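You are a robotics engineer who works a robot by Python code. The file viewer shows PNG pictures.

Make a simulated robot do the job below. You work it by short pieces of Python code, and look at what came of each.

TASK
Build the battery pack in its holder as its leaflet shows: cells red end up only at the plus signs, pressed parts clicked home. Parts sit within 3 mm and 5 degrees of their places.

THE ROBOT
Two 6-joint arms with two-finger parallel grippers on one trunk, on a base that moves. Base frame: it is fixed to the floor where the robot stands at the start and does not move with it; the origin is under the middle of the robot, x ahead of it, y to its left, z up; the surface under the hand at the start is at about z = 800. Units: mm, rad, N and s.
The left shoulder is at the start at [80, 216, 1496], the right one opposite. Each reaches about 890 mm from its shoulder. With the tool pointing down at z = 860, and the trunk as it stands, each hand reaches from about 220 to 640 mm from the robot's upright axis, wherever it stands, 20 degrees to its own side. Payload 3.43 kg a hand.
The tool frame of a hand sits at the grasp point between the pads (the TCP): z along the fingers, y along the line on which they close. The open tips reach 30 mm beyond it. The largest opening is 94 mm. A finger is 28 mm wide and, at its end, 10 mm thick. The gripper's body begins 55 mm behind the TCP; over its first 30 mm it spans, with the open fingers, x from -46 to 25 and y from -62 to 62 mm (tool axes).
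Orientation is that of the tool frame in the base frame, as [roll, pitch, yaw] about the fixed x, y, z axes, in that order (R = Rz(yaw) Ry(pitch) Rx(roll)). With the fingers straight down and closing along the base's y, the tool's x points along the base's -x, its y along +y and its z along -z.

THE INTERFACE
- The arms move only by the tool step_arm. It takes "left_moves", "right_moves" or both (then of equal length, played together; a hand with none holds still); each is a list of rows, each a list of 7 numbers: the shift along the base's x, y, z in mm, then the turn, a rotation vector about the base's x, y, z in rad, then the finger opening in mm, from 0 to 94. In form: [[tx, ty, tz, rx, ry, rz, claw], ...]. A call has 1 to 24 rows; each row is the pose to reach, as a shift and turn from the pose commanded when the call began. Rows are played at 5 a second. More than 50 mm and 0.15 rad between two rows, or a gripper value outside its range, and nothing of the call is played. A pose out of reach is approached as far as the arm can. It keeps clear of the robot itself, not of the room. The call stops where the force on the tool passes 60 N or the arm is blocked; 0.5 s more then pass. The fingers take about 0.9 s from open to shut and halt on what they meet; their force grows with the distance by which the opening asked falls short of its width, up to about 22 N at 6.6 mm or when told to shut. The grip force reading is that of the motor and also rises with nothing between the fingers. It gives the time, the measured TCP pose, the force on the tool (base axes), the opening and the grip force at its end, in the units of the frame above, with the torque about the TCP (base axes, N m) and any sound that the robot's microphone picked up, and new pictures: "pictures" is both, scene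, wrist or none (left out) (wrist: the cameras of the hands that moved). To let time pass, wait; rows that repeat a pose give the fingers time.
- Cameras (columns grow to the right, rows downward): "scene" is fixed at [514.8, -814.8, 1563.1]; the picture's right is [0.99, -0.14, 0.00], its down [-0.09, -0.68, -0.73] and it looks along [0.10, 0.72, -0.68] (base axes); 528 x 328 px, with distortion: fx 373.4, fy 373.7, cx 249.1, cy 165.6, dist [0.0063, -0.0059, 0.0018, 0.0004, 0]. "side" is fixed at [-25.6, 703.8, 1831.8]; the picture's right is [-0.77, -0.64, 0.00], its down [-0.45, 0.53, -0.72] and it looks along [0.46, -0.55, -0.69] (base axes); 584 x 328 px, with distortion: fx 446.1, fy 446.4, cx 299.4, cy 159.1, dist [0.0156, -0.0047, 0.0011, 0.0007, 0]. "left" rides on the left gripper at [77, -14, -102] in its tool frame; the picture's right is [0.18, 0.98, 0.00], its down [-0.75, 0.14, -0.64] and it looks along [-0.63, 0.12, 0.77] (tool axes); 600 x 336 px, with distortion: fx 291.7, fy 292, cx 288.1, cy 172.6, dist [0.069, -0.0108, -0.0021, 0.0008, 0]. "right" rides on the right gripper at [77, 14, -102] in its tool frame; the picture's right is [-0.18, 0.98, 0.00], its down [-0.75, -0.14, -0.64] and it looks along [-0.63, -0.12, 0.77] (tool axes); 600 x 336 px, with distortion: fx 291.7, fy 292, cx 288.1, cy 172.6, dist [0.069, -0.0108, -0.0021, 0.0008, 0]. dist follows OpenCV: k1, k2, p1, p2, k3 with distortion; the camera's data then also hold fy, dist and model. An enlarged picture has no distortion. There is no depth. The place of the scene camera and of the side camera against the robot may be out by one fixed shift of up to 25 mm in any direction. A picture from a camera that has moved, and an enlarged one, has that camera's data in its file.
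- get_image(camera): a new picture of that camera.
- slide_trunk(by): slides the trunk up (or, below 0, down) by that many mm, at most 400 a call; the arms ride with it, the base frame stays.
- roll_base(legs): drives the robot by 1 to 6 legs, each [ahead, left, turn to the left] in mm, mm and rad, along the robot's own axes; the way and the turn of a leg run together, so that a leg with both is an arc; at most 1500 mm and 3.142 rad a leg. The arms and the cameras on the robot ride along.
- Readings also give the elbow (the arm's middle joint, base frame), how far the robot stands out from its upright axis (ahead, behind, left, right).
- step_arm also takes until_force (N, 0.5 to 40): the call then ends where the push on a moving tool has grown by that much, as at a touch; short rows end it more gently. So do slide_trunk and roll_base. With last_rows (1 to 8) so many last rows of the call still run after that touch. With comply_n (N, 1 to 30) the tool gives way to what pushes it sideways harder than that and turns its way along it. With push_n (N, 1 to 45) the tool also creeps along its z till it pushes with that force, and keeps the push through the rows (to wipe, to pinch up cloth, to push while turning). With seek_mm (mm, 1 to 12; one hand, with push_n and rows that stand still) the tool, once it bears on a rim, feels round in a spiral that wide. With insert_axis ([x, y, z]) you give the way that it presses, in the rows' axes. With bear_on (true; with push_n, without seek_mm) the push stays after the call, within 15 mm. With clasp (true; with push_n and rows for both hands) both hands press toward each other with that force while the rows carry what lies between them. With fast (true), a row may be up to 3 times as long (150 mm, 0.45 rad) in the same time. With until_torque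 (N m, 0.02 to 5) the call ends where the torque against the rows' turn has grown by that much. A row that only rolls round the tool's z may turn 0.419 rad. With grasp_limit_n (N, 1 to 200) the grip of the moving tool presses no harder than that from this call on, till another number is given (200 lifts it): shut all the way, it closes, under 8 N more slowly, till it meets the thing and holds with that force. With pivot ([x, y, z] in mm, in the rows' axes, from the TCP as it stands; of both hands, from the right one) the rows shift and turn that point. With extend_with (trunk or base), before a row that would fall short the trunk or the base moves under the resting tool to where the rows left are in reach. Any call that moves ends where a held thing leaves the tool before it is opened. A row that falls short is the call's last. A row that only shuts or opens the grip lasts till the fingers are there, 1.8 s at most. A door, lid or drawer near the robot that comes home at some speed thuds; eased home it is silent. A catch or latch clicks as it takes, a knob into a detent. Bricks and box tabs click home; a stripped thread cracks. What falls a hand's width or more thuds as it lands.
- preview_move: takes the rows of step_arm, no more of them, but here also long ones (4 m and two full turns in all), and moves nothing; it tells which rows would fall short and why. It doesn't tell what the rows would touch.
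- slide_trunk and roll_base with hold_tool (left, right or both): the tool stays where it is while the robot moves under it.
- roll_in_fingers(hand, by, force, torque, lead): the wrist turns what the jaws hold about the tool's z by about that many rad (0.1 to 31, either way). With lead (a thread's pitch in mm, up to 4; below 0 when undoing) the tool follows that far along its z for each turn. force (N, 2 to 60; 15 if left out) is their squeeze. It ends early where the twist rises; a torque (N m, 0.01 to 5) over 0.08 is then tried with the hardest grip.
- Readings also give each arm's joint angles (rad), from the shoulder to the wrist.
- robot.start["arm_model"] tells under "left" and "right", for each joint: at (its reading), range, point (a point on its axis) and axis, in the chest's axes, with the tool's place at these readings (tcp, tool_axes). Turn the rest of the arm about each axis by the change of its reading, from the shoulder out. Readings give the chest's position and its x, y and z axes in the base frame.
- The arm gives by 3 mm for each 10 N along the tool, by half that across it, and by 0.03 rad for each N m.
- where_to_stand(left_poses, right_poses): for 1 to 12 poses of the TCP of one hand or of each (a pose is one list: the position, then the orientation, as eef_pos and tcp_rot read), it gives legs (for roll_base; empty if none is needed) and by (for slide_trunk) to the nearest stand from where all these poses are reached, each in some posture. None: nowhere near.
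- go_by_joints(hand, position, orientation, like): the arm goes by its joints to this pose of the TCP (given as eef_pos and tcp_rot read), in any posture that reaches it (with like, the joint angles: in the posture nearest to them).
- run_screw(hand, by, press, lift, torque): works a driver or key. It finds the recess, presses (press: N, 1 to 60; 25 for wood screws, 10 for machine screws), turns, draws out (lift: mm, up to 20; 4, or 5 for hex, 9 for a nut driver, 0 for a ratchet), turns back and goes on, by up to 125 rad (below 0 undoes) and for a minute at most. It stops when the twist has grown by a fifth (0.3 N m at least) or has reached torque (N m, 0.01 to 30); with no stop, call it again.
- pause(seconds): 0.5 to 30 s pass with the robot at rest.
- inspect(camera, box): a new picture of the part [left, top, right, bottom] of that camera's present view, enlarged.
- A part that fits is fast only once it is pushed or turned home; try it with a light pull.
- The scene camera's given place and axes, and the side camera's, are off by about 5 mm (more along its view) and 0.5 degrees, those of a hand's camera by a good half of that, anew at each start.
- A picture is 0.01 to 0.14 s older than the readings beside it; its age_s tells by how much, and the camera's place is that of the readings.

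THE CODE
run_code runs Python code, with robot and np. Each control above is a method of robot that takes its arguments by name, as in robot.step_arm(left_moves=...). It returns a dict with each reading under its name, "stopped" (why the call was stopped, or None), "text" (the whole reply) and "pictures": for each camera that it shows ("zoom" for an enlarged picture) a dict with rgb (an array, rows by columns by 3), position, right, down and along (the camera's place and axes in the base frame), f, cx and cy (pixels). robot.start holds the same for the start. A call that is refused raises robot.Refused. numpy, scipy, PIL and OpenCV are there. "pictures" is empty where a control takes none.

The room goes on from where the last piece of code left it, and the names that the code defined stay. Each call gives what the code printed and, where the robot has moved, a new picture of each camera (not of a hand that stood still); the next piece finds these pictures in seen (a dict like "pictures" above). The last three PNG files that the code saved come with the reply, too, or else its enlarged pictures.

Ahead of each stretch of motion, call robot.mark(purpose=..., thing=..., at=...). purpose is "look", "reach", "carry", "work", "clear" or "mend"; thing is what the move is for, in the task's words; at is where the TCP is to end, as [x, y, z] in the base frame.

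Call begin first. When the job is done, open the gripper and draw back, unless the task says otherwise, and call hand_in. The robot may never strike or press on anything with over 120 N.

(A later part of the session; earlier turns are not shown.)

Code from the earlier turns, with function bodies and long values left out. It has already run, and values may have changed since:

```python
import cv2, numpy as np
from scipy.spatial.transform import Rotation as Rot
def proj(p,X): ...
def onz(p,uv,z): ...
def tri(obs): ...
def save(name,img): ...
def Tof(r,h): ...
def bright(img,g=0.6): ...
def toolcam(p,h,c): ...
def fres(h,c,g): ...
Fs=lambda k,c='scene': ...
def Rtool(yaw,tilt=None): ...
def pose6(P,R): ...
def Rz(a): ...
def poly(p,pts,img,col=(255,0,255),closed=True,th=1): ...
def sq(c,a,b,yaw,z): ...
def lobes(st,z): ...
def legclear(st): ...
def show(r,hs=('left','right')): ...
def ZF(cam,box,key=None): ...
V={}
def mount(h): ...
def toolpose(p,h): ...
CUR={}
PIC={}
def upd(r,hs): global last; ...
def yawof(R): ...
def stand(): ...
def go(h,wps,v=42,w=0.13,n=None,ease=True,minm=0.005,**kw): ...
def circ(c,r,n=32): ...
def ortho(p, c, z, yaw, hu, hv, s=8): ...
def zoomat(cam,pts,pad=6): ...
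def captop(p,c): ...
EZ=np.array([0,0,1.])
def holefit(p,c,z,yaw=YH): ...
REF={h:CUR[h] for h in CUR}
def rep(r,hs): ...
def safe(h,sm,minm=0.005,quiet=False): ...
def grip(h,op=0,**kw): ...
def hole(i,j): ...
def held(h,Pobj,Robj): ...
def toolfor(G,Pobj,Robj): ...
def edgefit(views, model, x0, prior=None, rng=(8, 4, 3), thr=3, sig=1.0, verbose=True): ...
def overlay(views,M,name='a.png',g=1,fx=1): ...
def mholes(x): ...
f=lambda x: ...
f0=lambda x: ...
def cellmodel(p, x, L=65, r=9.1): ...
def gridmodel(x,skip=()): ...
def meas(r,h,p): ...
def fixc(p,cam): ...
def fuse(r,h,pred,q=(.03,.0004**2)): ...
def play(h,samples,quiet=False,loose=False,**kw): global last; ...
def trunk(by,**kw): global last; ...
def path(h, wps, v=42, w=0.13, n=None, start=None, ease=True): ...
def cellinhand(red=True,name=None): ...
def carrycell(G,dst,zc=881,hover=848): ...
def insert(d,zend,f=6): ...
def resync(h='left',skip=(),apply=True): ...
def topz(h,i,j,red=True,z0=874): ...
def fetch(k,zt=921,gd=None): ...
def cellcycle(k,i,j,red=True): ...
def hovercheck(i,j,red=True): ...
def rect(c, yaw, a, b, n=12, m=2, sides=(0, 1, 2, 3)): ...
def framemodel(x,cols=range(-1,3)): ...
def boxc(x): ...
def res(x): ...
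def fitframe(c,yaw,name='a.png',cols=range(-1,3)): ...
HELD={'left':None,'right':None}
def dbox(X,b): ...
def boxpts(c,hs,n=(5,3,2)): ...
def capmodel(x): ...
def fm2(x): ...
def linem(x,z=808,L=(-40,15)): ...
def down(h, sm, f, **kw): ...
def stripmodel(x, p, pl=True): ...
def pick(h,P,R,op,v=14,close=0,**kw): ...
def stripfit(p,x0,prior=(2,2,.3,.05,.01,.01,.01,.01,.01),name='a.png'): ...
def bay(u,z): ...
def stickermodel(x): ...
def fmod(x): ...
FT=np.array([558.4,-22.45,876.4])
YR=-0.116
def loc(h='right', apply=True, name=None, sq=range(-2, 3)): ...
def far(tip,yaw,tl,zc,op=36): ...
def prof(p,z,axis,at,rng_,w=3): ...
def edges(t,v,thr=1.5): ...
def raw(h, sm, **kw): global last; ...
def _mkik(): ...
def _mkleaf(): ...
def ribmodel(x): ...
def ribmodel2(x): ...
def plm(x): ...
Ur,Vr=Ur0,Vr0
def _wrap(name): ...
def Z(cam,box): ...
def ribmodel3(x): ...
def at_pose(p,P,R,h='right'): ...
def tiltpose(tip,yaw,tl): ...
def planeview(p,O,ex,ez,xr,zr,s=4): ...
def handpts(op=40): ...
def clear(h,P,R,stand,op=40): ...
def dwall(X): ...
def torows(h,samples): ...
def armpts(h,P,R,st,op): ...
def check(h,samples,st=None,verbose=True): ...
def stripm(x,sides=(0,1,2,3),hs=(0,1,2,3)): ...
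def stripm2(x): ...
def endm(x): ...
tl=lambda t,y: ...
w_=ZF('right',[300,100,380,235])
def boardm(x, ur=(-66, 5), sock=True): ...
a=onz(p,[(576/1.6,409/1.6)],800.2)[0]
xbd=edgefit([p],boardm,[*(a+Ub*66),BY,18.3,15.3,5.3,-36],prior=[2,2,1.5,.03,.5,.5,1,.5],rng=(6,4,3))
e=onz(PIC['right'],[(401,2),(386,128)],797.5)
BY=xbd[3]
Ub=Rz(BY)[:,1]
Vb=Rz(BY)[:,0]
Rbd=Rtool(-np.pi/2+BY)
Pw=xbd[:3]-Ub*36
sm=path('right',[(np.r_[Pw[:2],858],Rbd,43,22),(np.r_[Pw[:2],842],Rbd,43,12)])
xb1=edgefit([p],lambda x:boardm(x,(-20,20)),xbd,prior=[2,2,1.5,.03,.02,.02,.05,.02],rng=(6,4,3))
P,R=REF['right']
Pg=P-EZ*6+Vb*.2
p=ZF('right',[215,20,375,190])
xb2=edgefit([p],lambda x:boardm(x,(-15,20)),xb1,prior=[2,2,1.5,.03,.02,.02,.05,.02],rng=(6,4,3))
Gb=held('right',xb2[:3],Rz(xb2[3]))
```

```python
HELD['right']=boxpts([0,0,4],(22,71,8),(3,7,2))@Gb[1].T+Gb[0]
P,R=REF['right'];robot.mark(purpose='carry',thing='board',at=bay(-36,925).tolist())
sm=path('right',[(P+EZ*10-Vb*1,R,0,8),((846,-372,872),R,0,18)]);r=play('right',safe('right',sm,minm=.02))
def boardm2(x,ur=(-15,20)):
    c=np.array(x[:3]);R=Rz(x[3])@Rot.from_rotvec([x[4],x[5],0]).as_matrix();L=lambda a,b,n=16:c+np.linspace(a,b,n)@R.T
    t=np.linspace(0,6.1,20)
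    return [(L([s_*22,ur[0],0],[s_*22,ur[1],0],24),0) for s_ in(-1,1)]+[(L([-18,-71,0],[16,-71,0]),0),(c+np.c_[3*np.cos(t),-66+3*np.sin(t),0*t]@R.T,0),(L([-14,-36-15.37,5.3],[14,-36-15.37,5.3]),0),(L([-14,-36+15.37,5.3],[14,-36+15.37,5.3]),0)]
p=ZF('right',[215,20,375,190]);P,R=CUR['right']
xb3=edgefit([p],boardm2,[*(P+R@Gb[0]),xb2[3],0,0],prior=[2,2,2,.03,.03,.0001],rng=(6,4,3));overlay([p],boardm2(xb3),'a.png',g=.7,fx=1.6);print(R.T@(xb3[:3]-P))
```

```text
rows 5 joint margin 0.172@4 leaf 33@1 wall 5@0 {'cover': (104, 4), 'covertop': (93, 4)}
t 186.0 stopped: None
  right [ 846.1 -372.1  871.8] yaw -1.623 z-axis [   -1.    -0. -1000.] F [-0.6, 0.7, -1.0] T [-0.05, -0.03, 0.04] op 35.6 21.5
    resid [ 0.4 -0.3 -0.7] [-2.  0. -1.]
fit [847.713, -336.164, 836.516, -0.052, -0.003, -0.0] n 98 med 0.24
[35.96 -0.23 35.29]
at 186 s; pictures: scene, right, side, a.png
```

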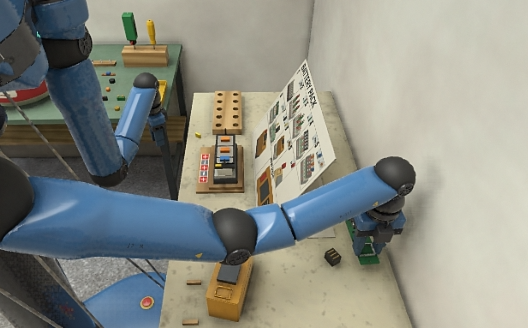

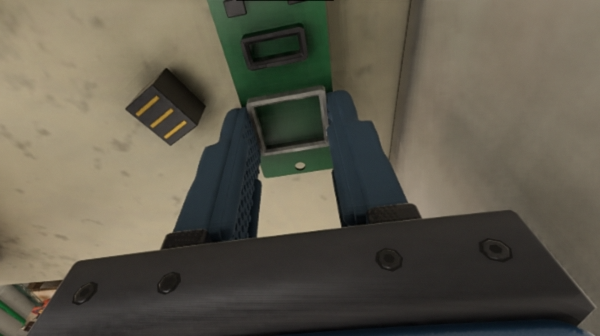

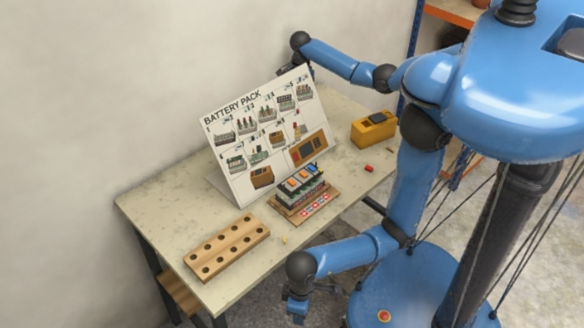

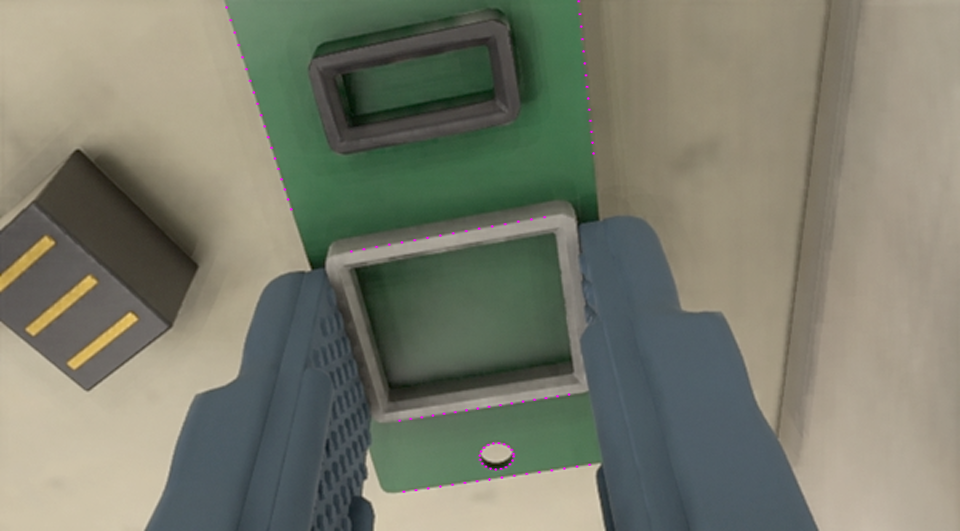

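```python
V['Rcn2']=ZF('right',[115,60,215,155])
Gb=held('right',xb3[:3],Rz(xb3[3]));Gb[0][:]=[36.2,-0.1,34.8]
Pt,Rt=toolfor(Gb,np.r_[FT[:2]+[-.4,.7],906],Rz(YR));print(Pt)
P,R=REF['right'];st=(156,-272,.002,1425)
wp=[((790,-428,1030),None,0,40),((690,-440,985),None,0,44),((580,-385,955),Rt,0,44),((546,-250,952),Rt,0,44),(Pt+EZ*14-Ur*40,Rt,0,40),(Pt+EZ*7-Ur*3,Rt,0,20),(Pt,Rt,0,8)]
sm=path('right',wp,start=(P+EZ*195,R));m=check('right',sm,st);assert m[0]>.02 and m[1]>18
check('right',[(P+EZ*z,R,0) for z in np.linspace(0,195,20)],[(156,-272,.002,1230+z) for z in np.linspace(0,195,20)])
r=trunk(195)
r=play('right',safe('right',path('right',wp)))
p=ZF('right',[205,0,375,215]);save('a.png',cv2.resize(bright(p['rgb'],.55),None,fx=2,fy=2))
save('b.png',cv2.resize(bright(ZF('side',[278,150,338,200])['rgb'],.6),None,fx=1.6,fy=1.6));save('c.png',cv2.resize(bright(ZF('scene',[200,122,256,180])['rgb'],.6),None,fx=1.6,fy=1.6))
```

```text
[553.92 -57.71 940.82]
rows 19 joint margin 0.007@5 leaf 34@3 wall 26@0 {'cover': (40, 9), 'covertop': (31, 8)}
Traceback (most recent call last):
  File "code117", line 7, in <module>
    sm=path('right',wp,start=(P+EZ*195,R));m=check('right',sm,st);assert m[0]>.02 and m[1]>18
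                                                                         ^^^^^^^^^^^^^^^^^^^^
AssertionError
at 186 s; pictures: 420_zoom.png
```

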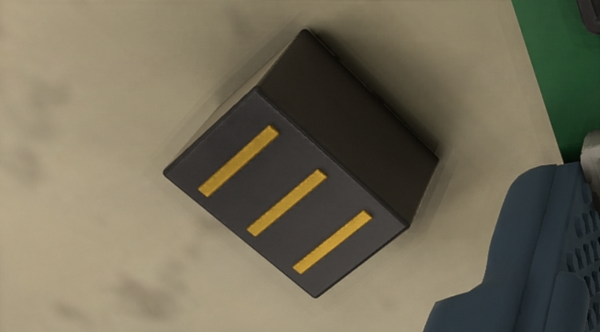

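```python
wp=[((790,-428,1020),None,0,40),((690,-440,966),None,0,44),((580,-385,944),Rt,0,44),((546,-250,946),Rt,0,44),(Pt+EZ*13-Ur*45,Rt,0,40),(Pt+EZ*7-Ur*3,Rt,0,20),(Pt,Rt,0,8)]
sm=path('right',wp,start=(P+EZ*195,R));m=check('right',sm,st);assert m[0]>.02 and m[1]>16
m=check('right',[(P+EZ*z,R,0) for z in np.linspace(0,195,20)],[(156,-272,.002,1230+z) for z in np.linspace(0,195,20)]);assert m[1]>16
r=trunk(195)
r=play('right',safe('right',path('right',wp)))
p=ZF('right',[205,0,375,215]);save('a.png',cv2.resize(bright(p['rgb'],.55),None,fx=2,fy=2))
save('b.png',cv2.resize(bright(ZF('side',[278,150,338,200])['rgb'],.6),None,fx=1.6,fy=1.6));save('c.png',cv2.resize(bright(ZF('scene',[200,122,256,180])['rgb'],.6),None,fx=1.6,fy=1.6))
```

```text
rows 19 joint margin 0.049@8 leaf 34@6 wall 26@0 {'cover': (32, 8), 'covertop': (21, 8)}
rows 20 joint margin 0.173@4 leaf 50@1 wall 15@0 {'cover': (104, 0), 'covertop': (93, 0)}
left (array([ 0.24, -0.95, -0.6 ]), array([ 0.,  0., -0.]))
right (array([-0.01,  0.39, -0.12]), array([-0., -0., -0.]))
t 188.9 stopped: None
  left [335.1 245.7 934.5] yaw 0.447 z-axis [   -2.     3. -1000.] F [0.1, -0.1, 0.2] T [0.01, 0.03, -0.04] op 27.7 0.0
  right [ 846.1 -371.9 1066.8] yaw -1.623 z-axis [   -1.    -1. -1000.] F [0.0, -0.5, -0.7] T [0.01, -0.01, 0.03] op 35.6 22.0
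chest [156.9, -271.2, 1423.3]
rows 19 joint margin 0.044@8 leaf 34@6 wall 26@0 {'cover': (32, 8), 'covertop': (21, 8)}
t 193.0 stopped: None
  right [554.2 -57.7 940.7] yaw -1.687 z-axis [   -2.    -1. -1000.] F [-0.4, -0.2, -1.1] T [-0.01, -0.06, -0.01] op 35.6 22.4
    resid [ 0.9  0.2 -0.5] [-1.  2.  1.]
at 193 s; pictures: scene, right, left, side, a.png, b.png, c.png
```

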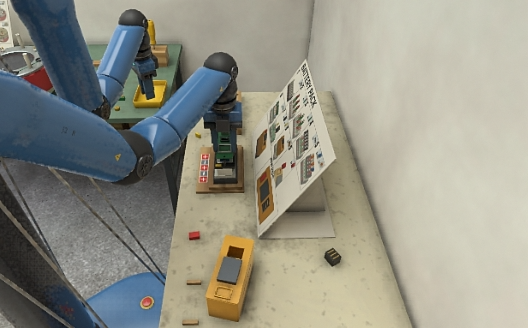

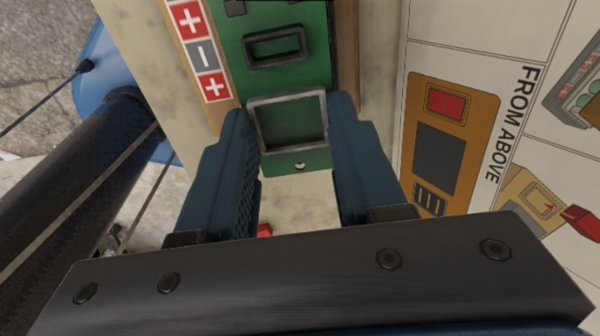

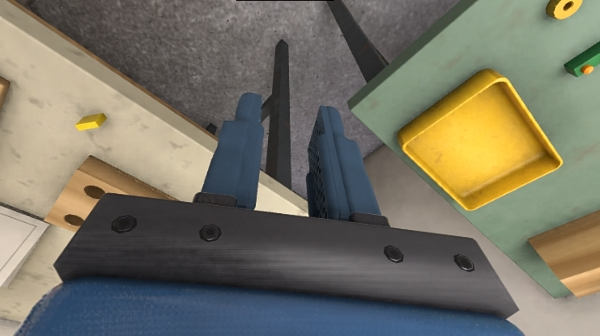

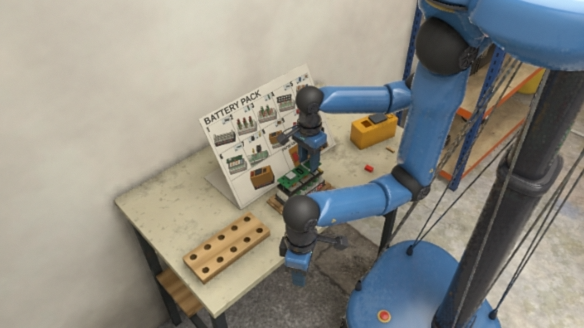

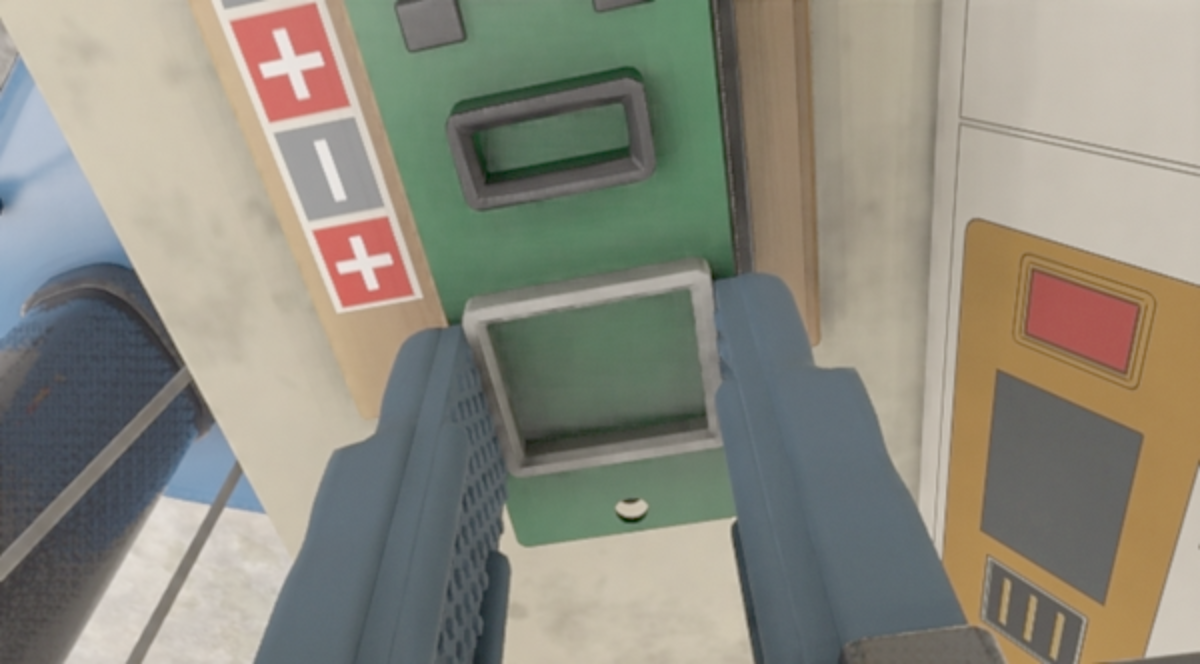

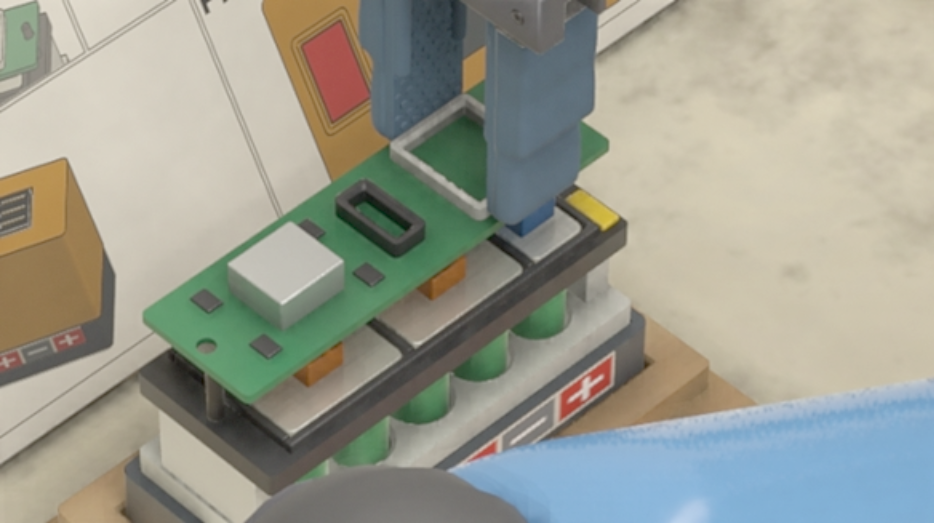

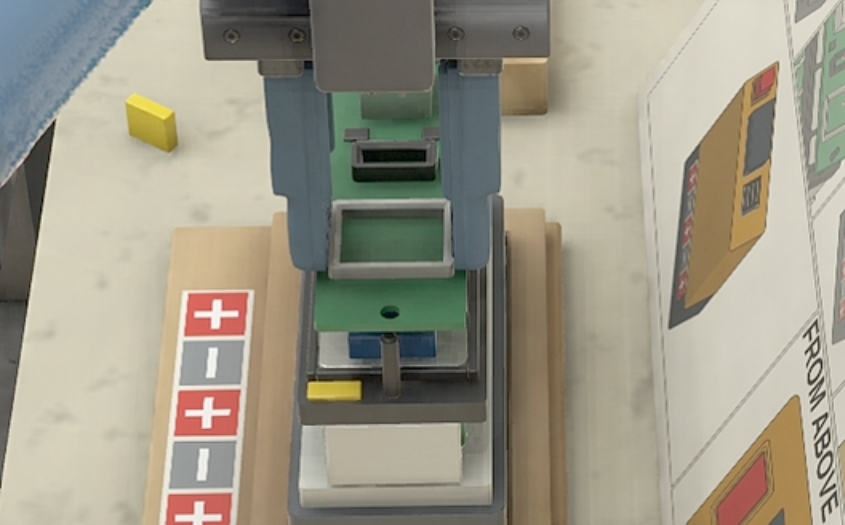

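```python
sc1=ZF('scene',[190,135,264,181]);sd1=ZF('side',[266,153,346,198])
def relmodel(x):
    # 0-2 shift of scene view, 3-5 shift of side view, 6 frame yaw, 7-9 board offset (v,u,z), 10 board yaw, 11 pitch, 12 pin height
    out=[];Rf=Rz(x[6]);Rb=Rf@Rz(x[10])@Rot.from_rotvec([x[11],0,0]).as_matrix();t=np.linspace(0,6.1,18)
    for vi,p in enumerate((sc1,sd1)):
        c=FT+np.array(x[3*vi:3*vi+3]);cb=c+Rf@np.array(x[7:10])
        L=lambda a,b,n=14:c+np.linspace(a,b,n)@Rf.T;B=lambda a,b,n=14:cb+np.linspace(a,b,n)@Rb.T
        def pin(u,z0,z1):
            o=c+Rf@[0,u,0];e=np.cross(p['position']-o,EZ);e/=np.linalg.norm(e)
            return [np.linspace(o+s_*2.5*e+EZ*z0,o+s_*2.5*e+EZ*z1,10) for s_ in(-1,1)]
        if vi==0:
            M=[L([-24,-70.9,-8],[24,-70.9,-8]),L([-27.8,-69,0],[-27.8,-45,0]),L([27.8,-69,0],[27.8,-45,0]),L([-24,-70.9,0],[24,-70.9,0])]+pin(-66,13,19)
            M+=[B([-18,-71,-2.8],[18,-71,-2.8]),B([-22,-68,0],[-22,-56,0]),B([22,-68,0],[22,-56,0]),cb+np.c_[3*np.cos(t),-66+3*np.sin(t),0*t]@Rb.T]
        else:
            M=[L([-27.8,-66,-8],[-27.8,66,-8],30),L([-24,70.9,-8],[24,70.9,-8]),L([-24,-70.9,0],[-8,-70.9,0]),L([27.8,60,0],[27.8,69,0],6)]+pin(66,3,12)
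            M+=[B([22,-10,0],[22,68,0],24),B([-22,-15,-2.8],[-22,68,-2.8],24),B([-18,71,-2.8],[18,71,-2.8]),B([-18,-71,0],[-10,-71,0],6),cb+np.c_[3*np.cos(t),66+3*np.sin(t),0*t]@Rb.T]
        out+=[(m,0,[vi]) for m in M]
    return out
x0=np.array([0,0,0,0,0,0,YR,0,0,29.6,0,0,21.])
# first shifts from the pin feet
x0[0:3]=onz(sc1,proj(ZF('scene',[200,122,256,180]),[[0,0,0]])*0+proj(sc1,onz(ZF('scene',[200,122,256,180]),[(392/1.6,392/1.6)],FT[2])),FT[2])[0]-(FT-Ur*66)
x0[3:6]=onz(ZF('side',[278,150,338,200]),[(215/1.6,414/1.6)],FT[2])[0]-(FT+Ur*66);print(x0)
xrel=edgefit([sc1,sd1],relmodel,x0,prior=[5,5,.5,5,5,.5,.02,3,3,1,.03,.02,1],rng=(5,4,3,2),thr=2,sig=.8)
overlay([sc1,sd1],relmodel(xrel),'a.png',g=.6,fx=2)
off,dy=loc(sq=(-2,-1,0))
p=ZF('right',[215,20,375,190]);P,R=CUR['right']
xb4=edgefit([p],boardm2,[*(P+R@Gb[0]),YR,0,0],prior=[2,2,.3,.03,.003,.0001],rng=(6,4,3));print('by sticker',(xb4[:3]-FT-off)@Rz(YR),xb4[3]-YR-dy)
```

```text
[-0.1  -2.49  0.    3.15 -1.03 -0.   -0.12  0.    0.   29.6   0.    0.   21.  ]
fit [-1.928, -30.635, 26.275, 2.138, 0.162, 1.892, -0.113, 0.789, 2.219, 29.247, 0.008, 0.002, 21.0] n 304 med 0.25
fit [494.121, -15.212, 807.053, -0.116, 10.072, 10.856] n 50 med 0.13
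sticker off [-0.62 -0.39 -0.54] 0.001
fit [558.106, -21.895, 905.336, -0.116, -0.003, -0.0] n 95 med 0.24
by sticker [ 0.22  0.98 29.47] -0.001398273267167044
at 193 s; pictures: a.png
```

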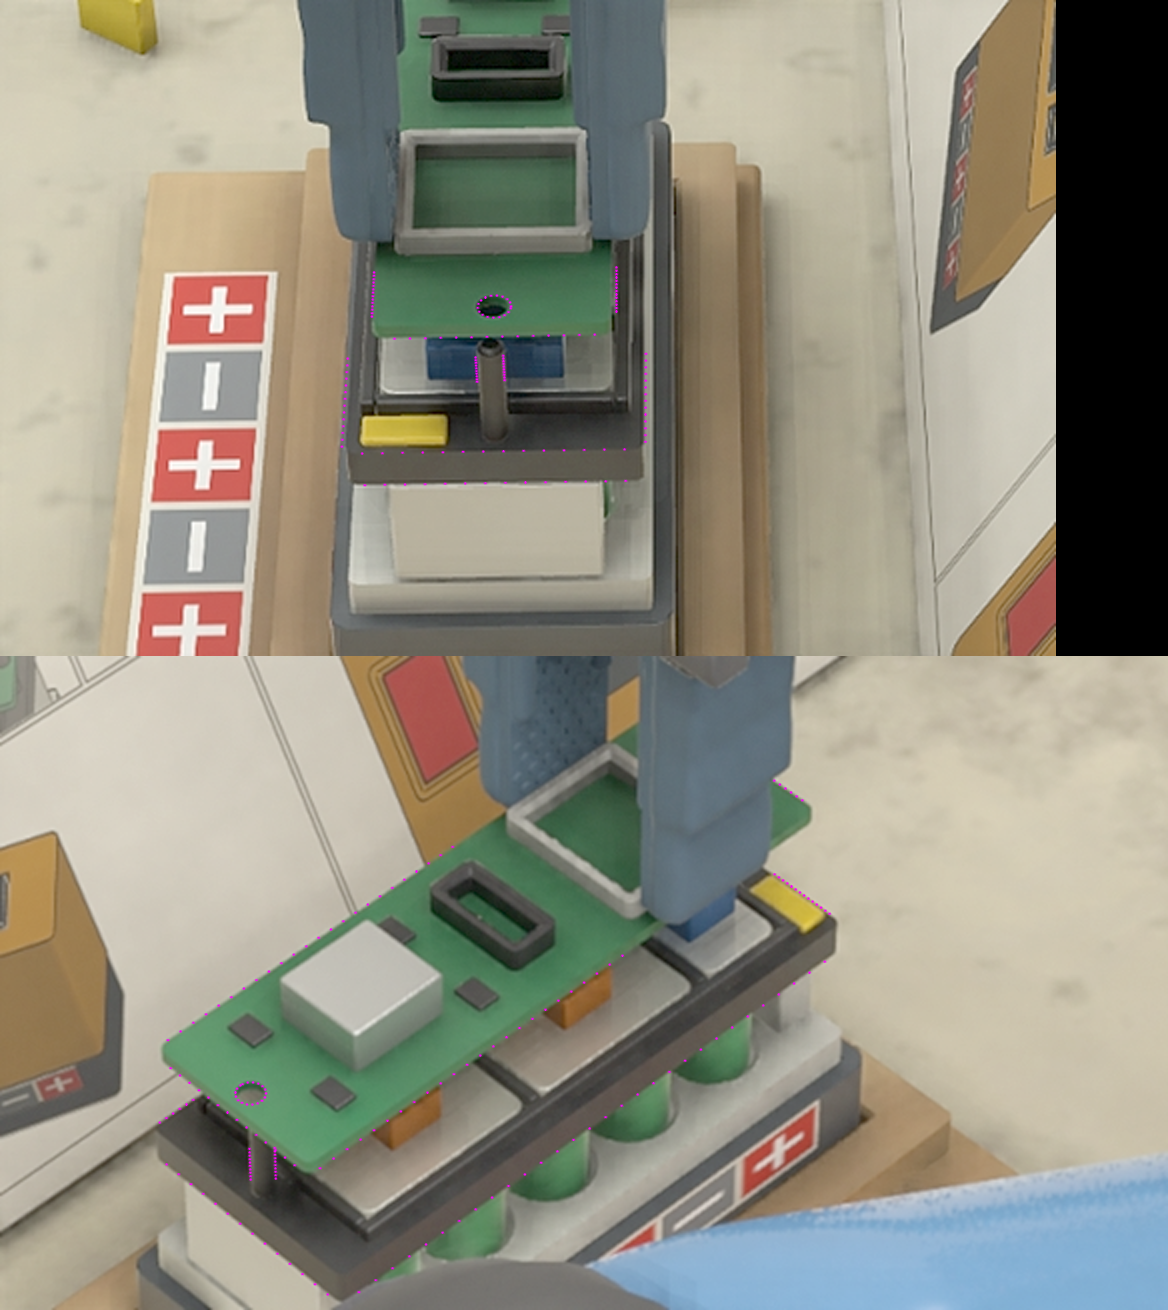

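```python
import inspect as _i
r=robot.get_image(camera='right'); 
save('a.png',r['pictures']['right']['rgb'])
pts=np.array([bay(u,z) + s*30*np.array(Vr) for u in(-85,85) for z in (870,935) for s in(-1,1)])
z1=zoomat('scene',pts); z2=zoomat('side',pts)
save('b.png',bright(z1['rgb'])); save('c.png',bright(z2['rgb']))
```

```text
at 193 s; pictures: a.png, b.png, c.png
```

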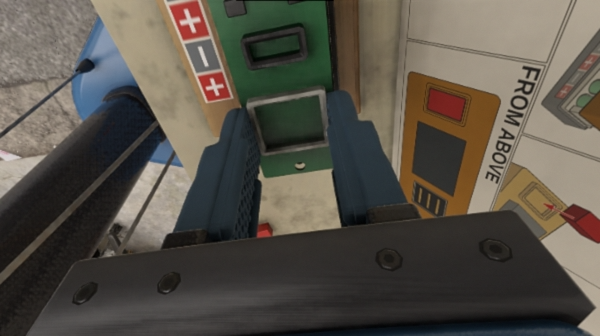

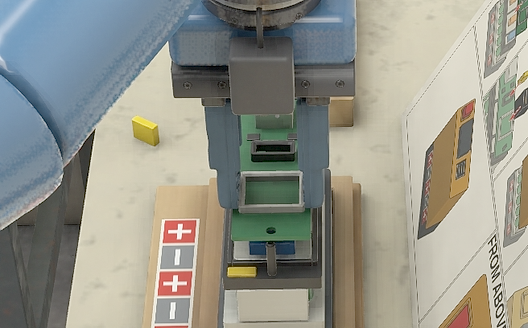

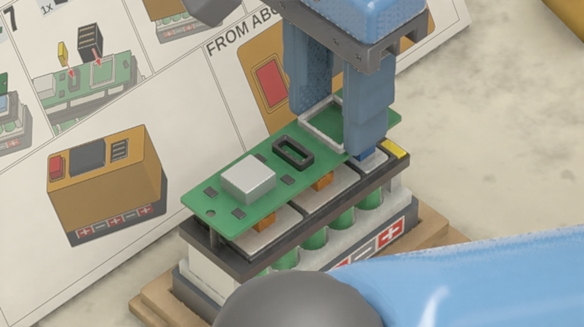

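```python
Ur_=np.array(Ur);Vr_=np.array(Vr)
def around(c,r): return np.array([np.array(c)+[a,b,d] for a in(-r,r) for b in(-r,r) for d in(-r,r)])
za=zoomat('scene',around(bay(-66,893),20),2); zb=zoomat('side',around(bay(66,893),24),2)
zc=zoomat('right',around(bay(-64,905),10),2)
save('a.png',cv2.resize(bright(za['rgb']),None,fx=2,fy=2,interpolation=cv2.INTER_CUBIC)); save('b.png',cv2.resize(bright(zb['rgb']),None,fx=2,fy=2,interpolation=cv2.INTER_CUBIC)); save('c.png',bright(zc['rgb']))
print(za['rgb'].shape,za['f'],zb['f'],za['position'],zb['position'])
x=edgefit([sc1,sd1],relmodel,[0,0,0,0,0,0,YR,0.3,1,29.4,0,0,21],prior=[2,2,2,2,2,2,.01,3,3,3,.02,.01,1],rng=(8,5,3))
```

```text
(328, 528, 3) 4729.6 4569.6 [ 515.3 -835.9 1571.3] [ -25.1  682.7 1840. ]
fit [-2.335, -42.372, 37.307, 1.745, 0.754, 2.672, -0.112, 0.726, 1.919, 28.961, 0.001, 0.001, 21.0] n 304 med 0.27
at 193 s; pictures: a.png, b.png, c.png
```

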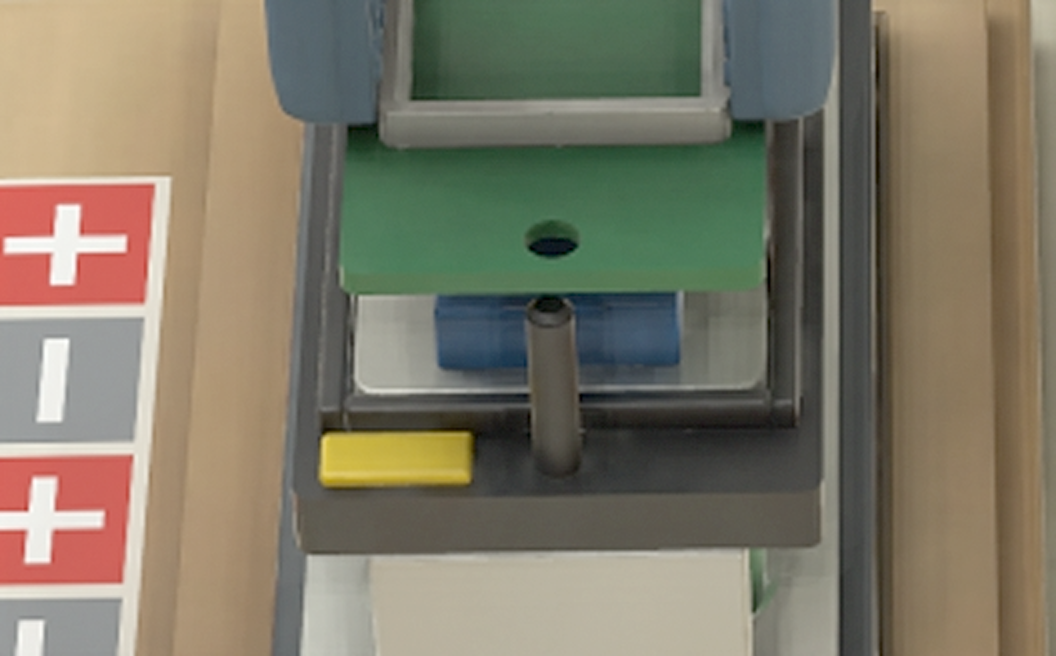

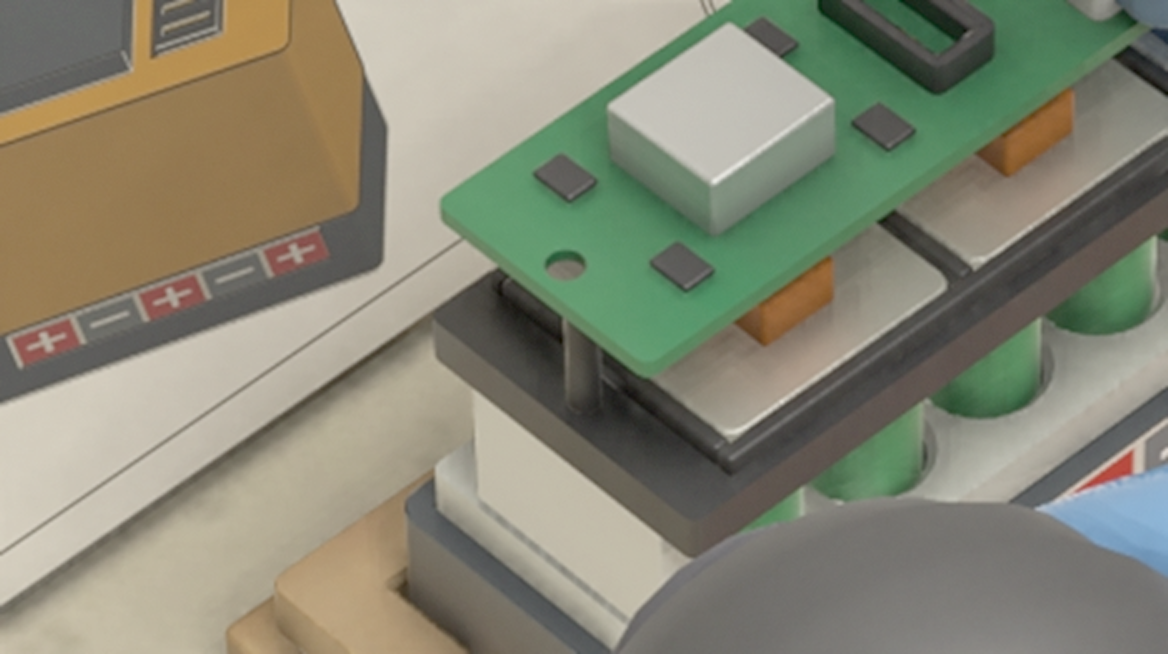

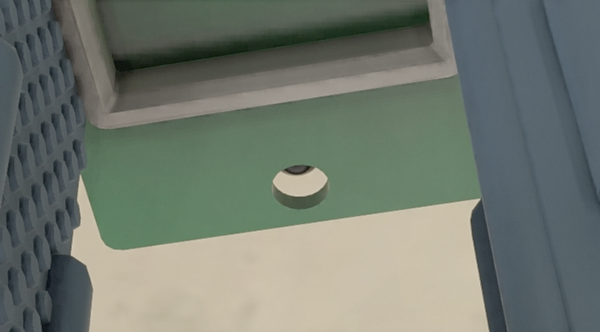

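```python
save('a.png',cv2.resize(bright(zc['rgb'])[140:230,250:350],None,fx=9,fy=9,interpolation=cv2.INTER_CUBIC))
hz=905.8
Hh=onz(zc,(300.2,187.5),hz); print('hole by hand cam',Hh, 'nominal',bay(-66,hz))
Hs=onz(za,(552.5/2,238.5/2),hz); print(Hs)
za2=dict(za); za2['position']=za['position']+(Hh-Hs)
for tipuv in [(296,155),(296,158),(296,161)]:
    T=tri([(za2,(549/2,306/2)),(zc,tipuv)]); T=T[0] if isinstance(T,tuple) else T
    d=Hh-T; print(tipuv,'hole-tip v,u,z',d@Vr_,d@Ur_,d[2])
```

```text
hole by hand cam [[550.51 -87.53 905.8 ]] nominal [550.76 -88.01 905.8 ]
[[551.78 -87.53 905.8 ]]
Traceback (most recent call last):
  File "code123", line 7, in <module>
    T=tri([(za2,(549/2,306/2)),(zc,tipuv)]); T=T[0] if isinstance(T,tuple) else T
  File "code4", line 30, in tri
    d=ray(p,uv)[0]; M=np.eye(3)-np.outer(d,d); A+=M; b+=M@p['position']
                                                        ~^~~~~~~~~~~~~~
ValueError: matmul: Input operand 1 has a mismatch in its core dimension 0, with gufunc signature (n?,k),(k,m?)->(n?,m?) (size 1 is different from 3)
at 193 s; pictures: a.png
```

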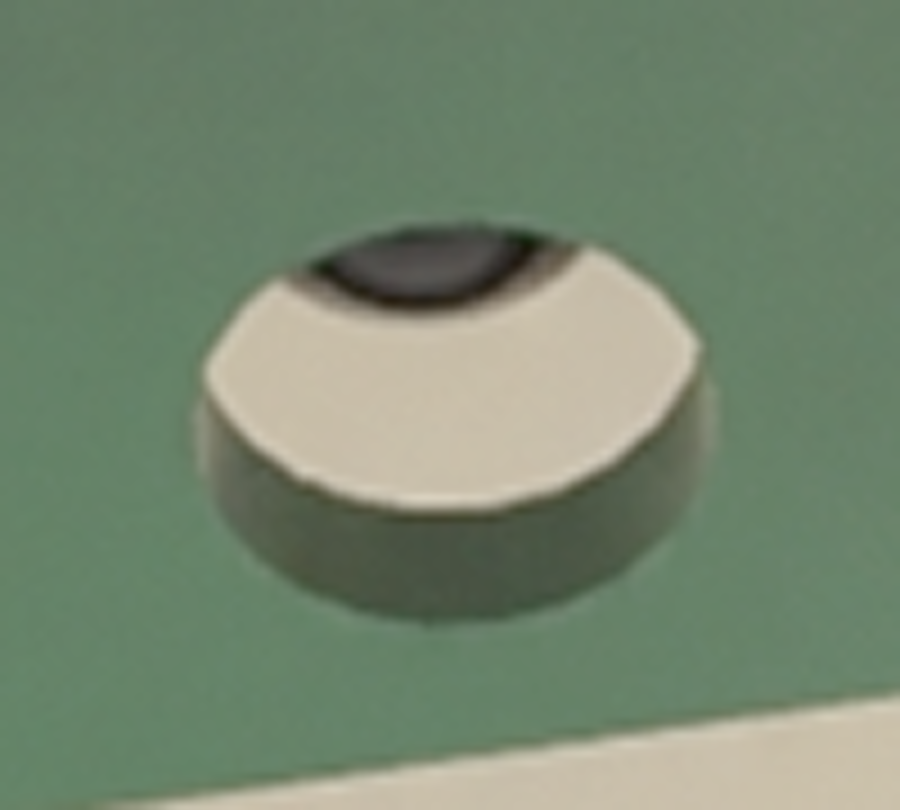

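```python
Hh=Hh[0];Hs=Hs[0]
za2=dict(za); za2['position']=za['position']+(Hh-Hs)
for tipuv in [(294,154),(294.5,158),(295,161)]:
    T=tri([(za2,(549/2,306/2)),(zc,tipuv)]); T=T[0] if isinstance(T,tuple) else T
    d=Hh-T; print(tipuv,'hole-tip v,u,z',d@Vr_,d@Ur_,d[2])
```

```text
(294, 154) hole-tip v,u,z 0.686523855005452 1.7292757081255616 8.040712089694466
(294.5, 158) hole-tip v,u,z 0.6790852712579005 2.052168475392551 7.7476973366468656
(295, 161) hole-tip v,u,z 0.6667783624906427 2.2962855510176463 7.5268152420879915
at 193 s; pictures: none, as the robot has not moved
```

```python
P0,R0=REF['right']
P1=P0-0.65*Vr_-1.7*Ur_
robot.mark(purpose='carry',thing='board',at=[float(P1[0]),float(P1[1]),925.0])
sm=[(P0*.3+P1*.7-EZ*1.2,R0,0),(P1-EZ*2.5,R0,0),(P1-EZ*4,R0,0),(P1-EZ*6,R0,0),(P1-EZ*8,R0,0),(P1-EZ*10.5,R0,0)]
r=down('right',sm,3.5)
print(r['text'][:900])
za=zoomat('scene',around(bay(-66,893),20),2); zb=zoomat('side',around(bay(66,893),24),2)
zc=zoomat('right',around(bay(-64,897),10),2)
save('a.png',bright(za['rgb'])); save('b.png',bright(zb['rgb'])); save('c.png',bright(zc['rgb']))
```

```text
t 194.5 stopped: None
  right [553.7 -59.5 930.6] yaw -1.687 z-axis [   -2.    -1. -1000.] F [-0.6, 0.3, 0.0] T [-0.02, -0.01, 0.04] op 35.6 22.2
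    resid [ 1.1 -0.8  1.5] [-2.  1.  2.]
time_s: 194.5
left_eef_pos: [335.6, 245.9, 934.2]
left_tcp_rot: [3.137, -0.001, -2.695]
left_ft_force: [0.5, -0.4, 0.6]
left_ft_torque: [0.02, 0.0, 0.01]
left_opening: 27.7
left_gripper_force: 0.1
left_joint angles: [1.25, -0.082, 0.0, 2.023, -0.003, -1.939, -0.805]
left_elbow: [236.7, -48.3, 1060.6]
right_eef_pos: [553.9, -60.6, 932.1]
right_tcp_rot: [-3.139, 0.003, 1.455]
right_ft_force: [-0.6, 0.3, 0.0]
right_ft_torque: [-0.02, -0.01, 0.04]
right_opening: 35.6
right_gripper_force: 22.2
right_joint angles: [-0.932, 0.522, 0.0, 1.19, 0.002, -1.716, 2.618]
right_elbow: [360.2, -314.3, 1126.1]
right joints allow a turn about the tool's z of: [0.349, -5.585]
trunk travel left (down, up): [-757.0, 83.0]
robot x, y, heading: [155.7, -270.9, 0.002]
stands out: [451.0, 399.0, 570.0, 383.0]
chest position: [156.4, -271.1, 1423.3]
chest axes: [[1.0, 0.0017, -0.0002], [-0.0017, 1.0, -0.0002], [0.
at 195 s; pictures: scene, right, side, a.png, b.png, c.png
```

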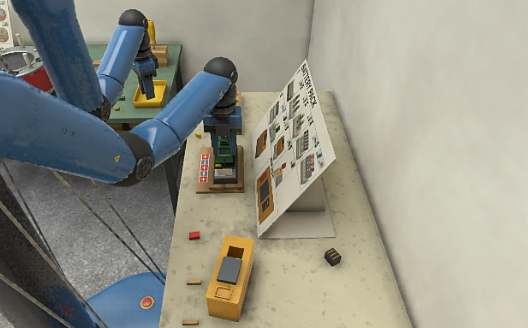

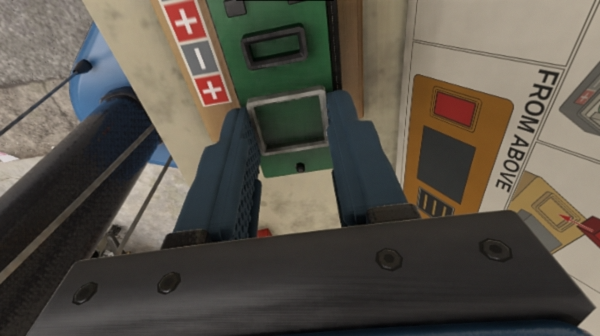

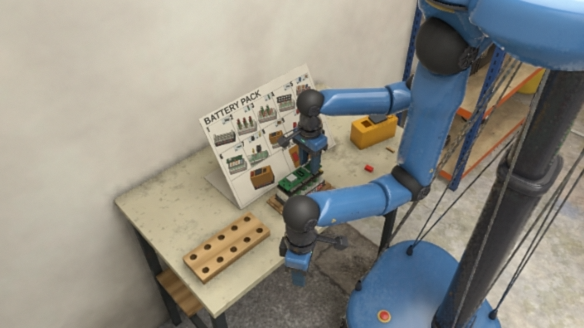

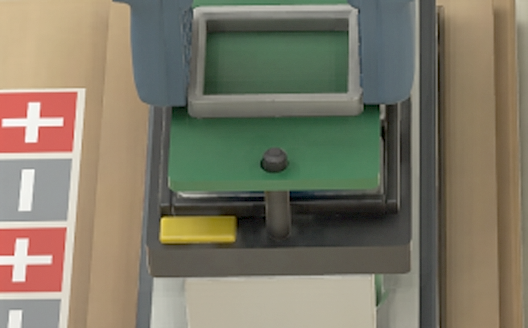

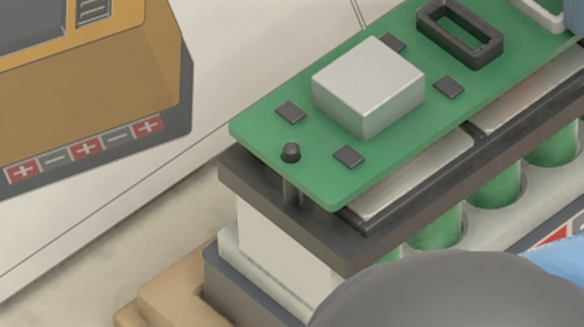

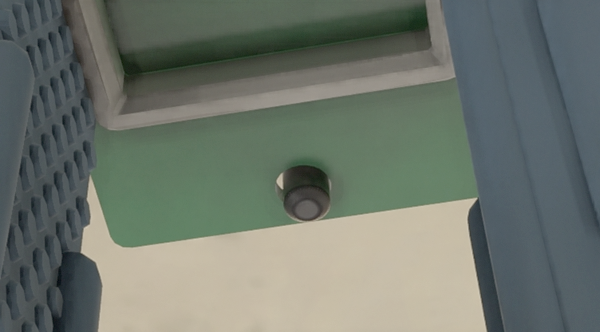

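```python
for k,n in (('L6','a.png'),('L7','b.png'),('L1','c.png')):
    save(n,cv2.resize(bright(V[k]['rgb'],.8),None,fx=2,fy=2,interpolation=cv2.INTER_CUBIC))
```

```text
at 195 s; pictures: a.png, b.png, c.png
```

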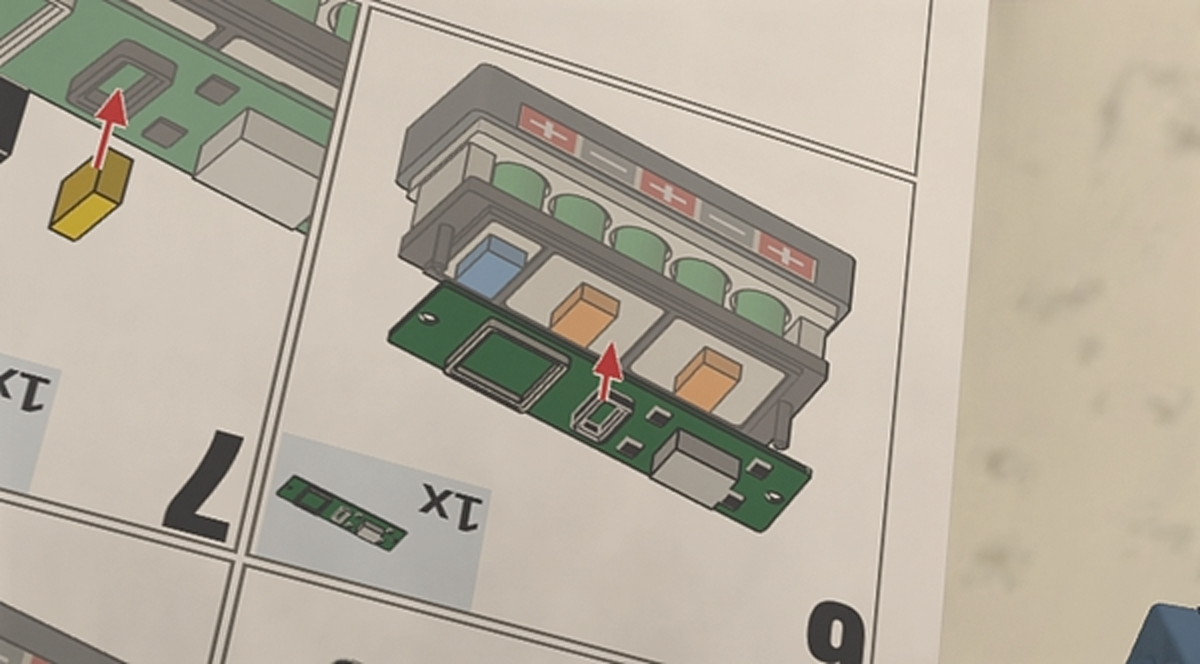

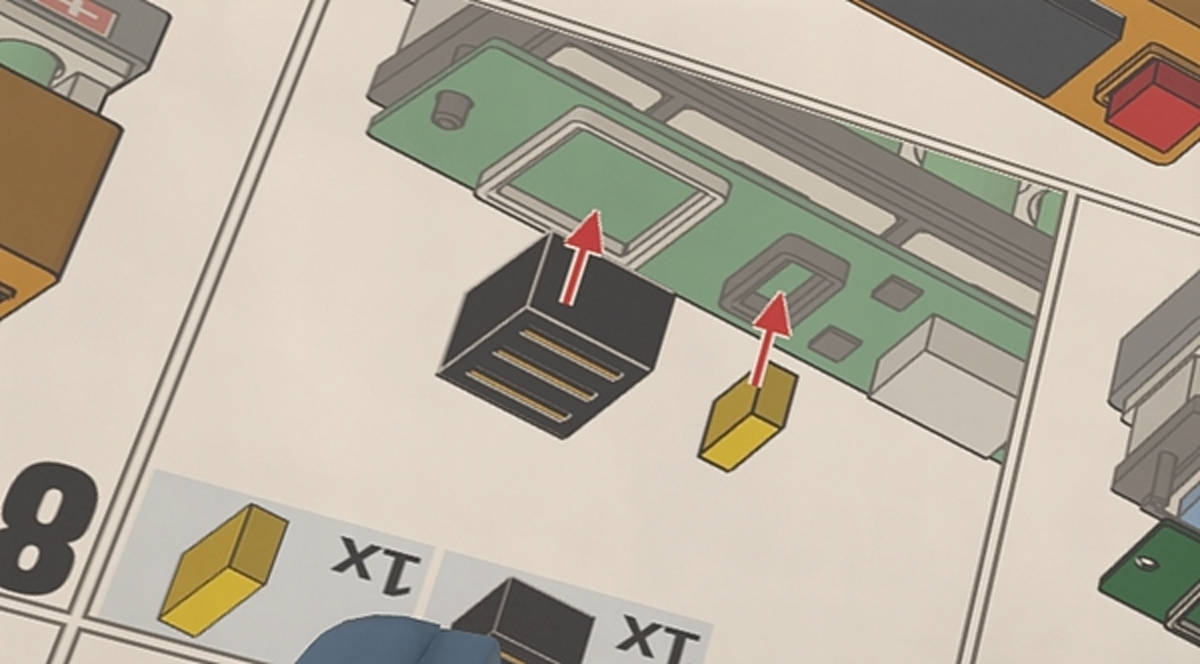

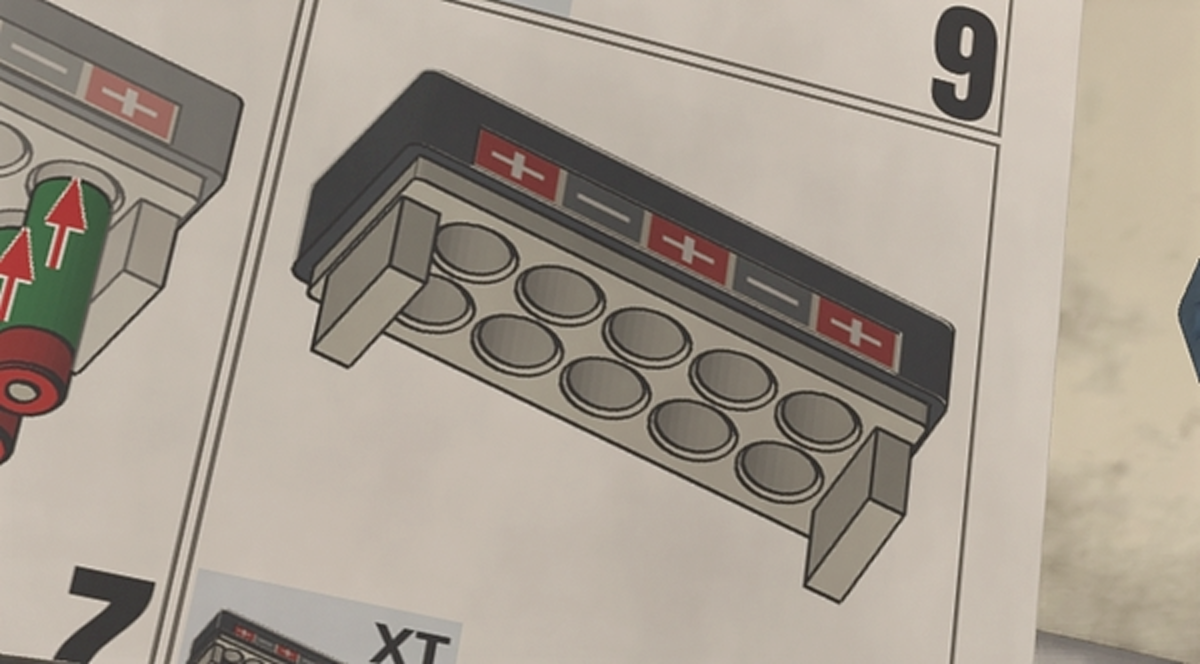

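```python
P0,R0=REF['right']
robot.mark(purpose='work',thing='board',at=[float(P0[0]),float(P0[1]),924.5])
sm=[(P0-EZ*d,R0,0) for d in (2,4,5.5,7,8,9,10,11)]
r=down('right',sm,9)
za=zoomat('scene',around(bay(-66,888),20),2); zb=zoomat('side',around(bay(50,888),34),2)
zc=zoomat('right',around(bay(-64,893),10),2)
save('a.png',bright(za['rgb'])); save('b.png',bright(zb['rgb'])); save('c.png',bright(zc['rgb']))
```

```text
t 196.3 stopped: stopped in row 6 (right hand): the force on the tool changed by as much as was asked; the commanded pose now lies on the row's line, as far along as the tool got
  right [553.  -59.  926.3] yaw -1.685 z-axis [   -3.    -0. -1000.] F [1.0, 0.6, 1.5] T [0.06, 0.0, 0.02] op 35.6 22.5
    stopped in row 6 (right hand): the force on the tool changed by as much as was asked; the commanded pose now lies on the row's line, as far along as the tool got
    resid [-0.7  0.5  6.8] [1. 1. 1.]
at 196 s; pictures: scene, right, side, a.png, b.png, c.png
```

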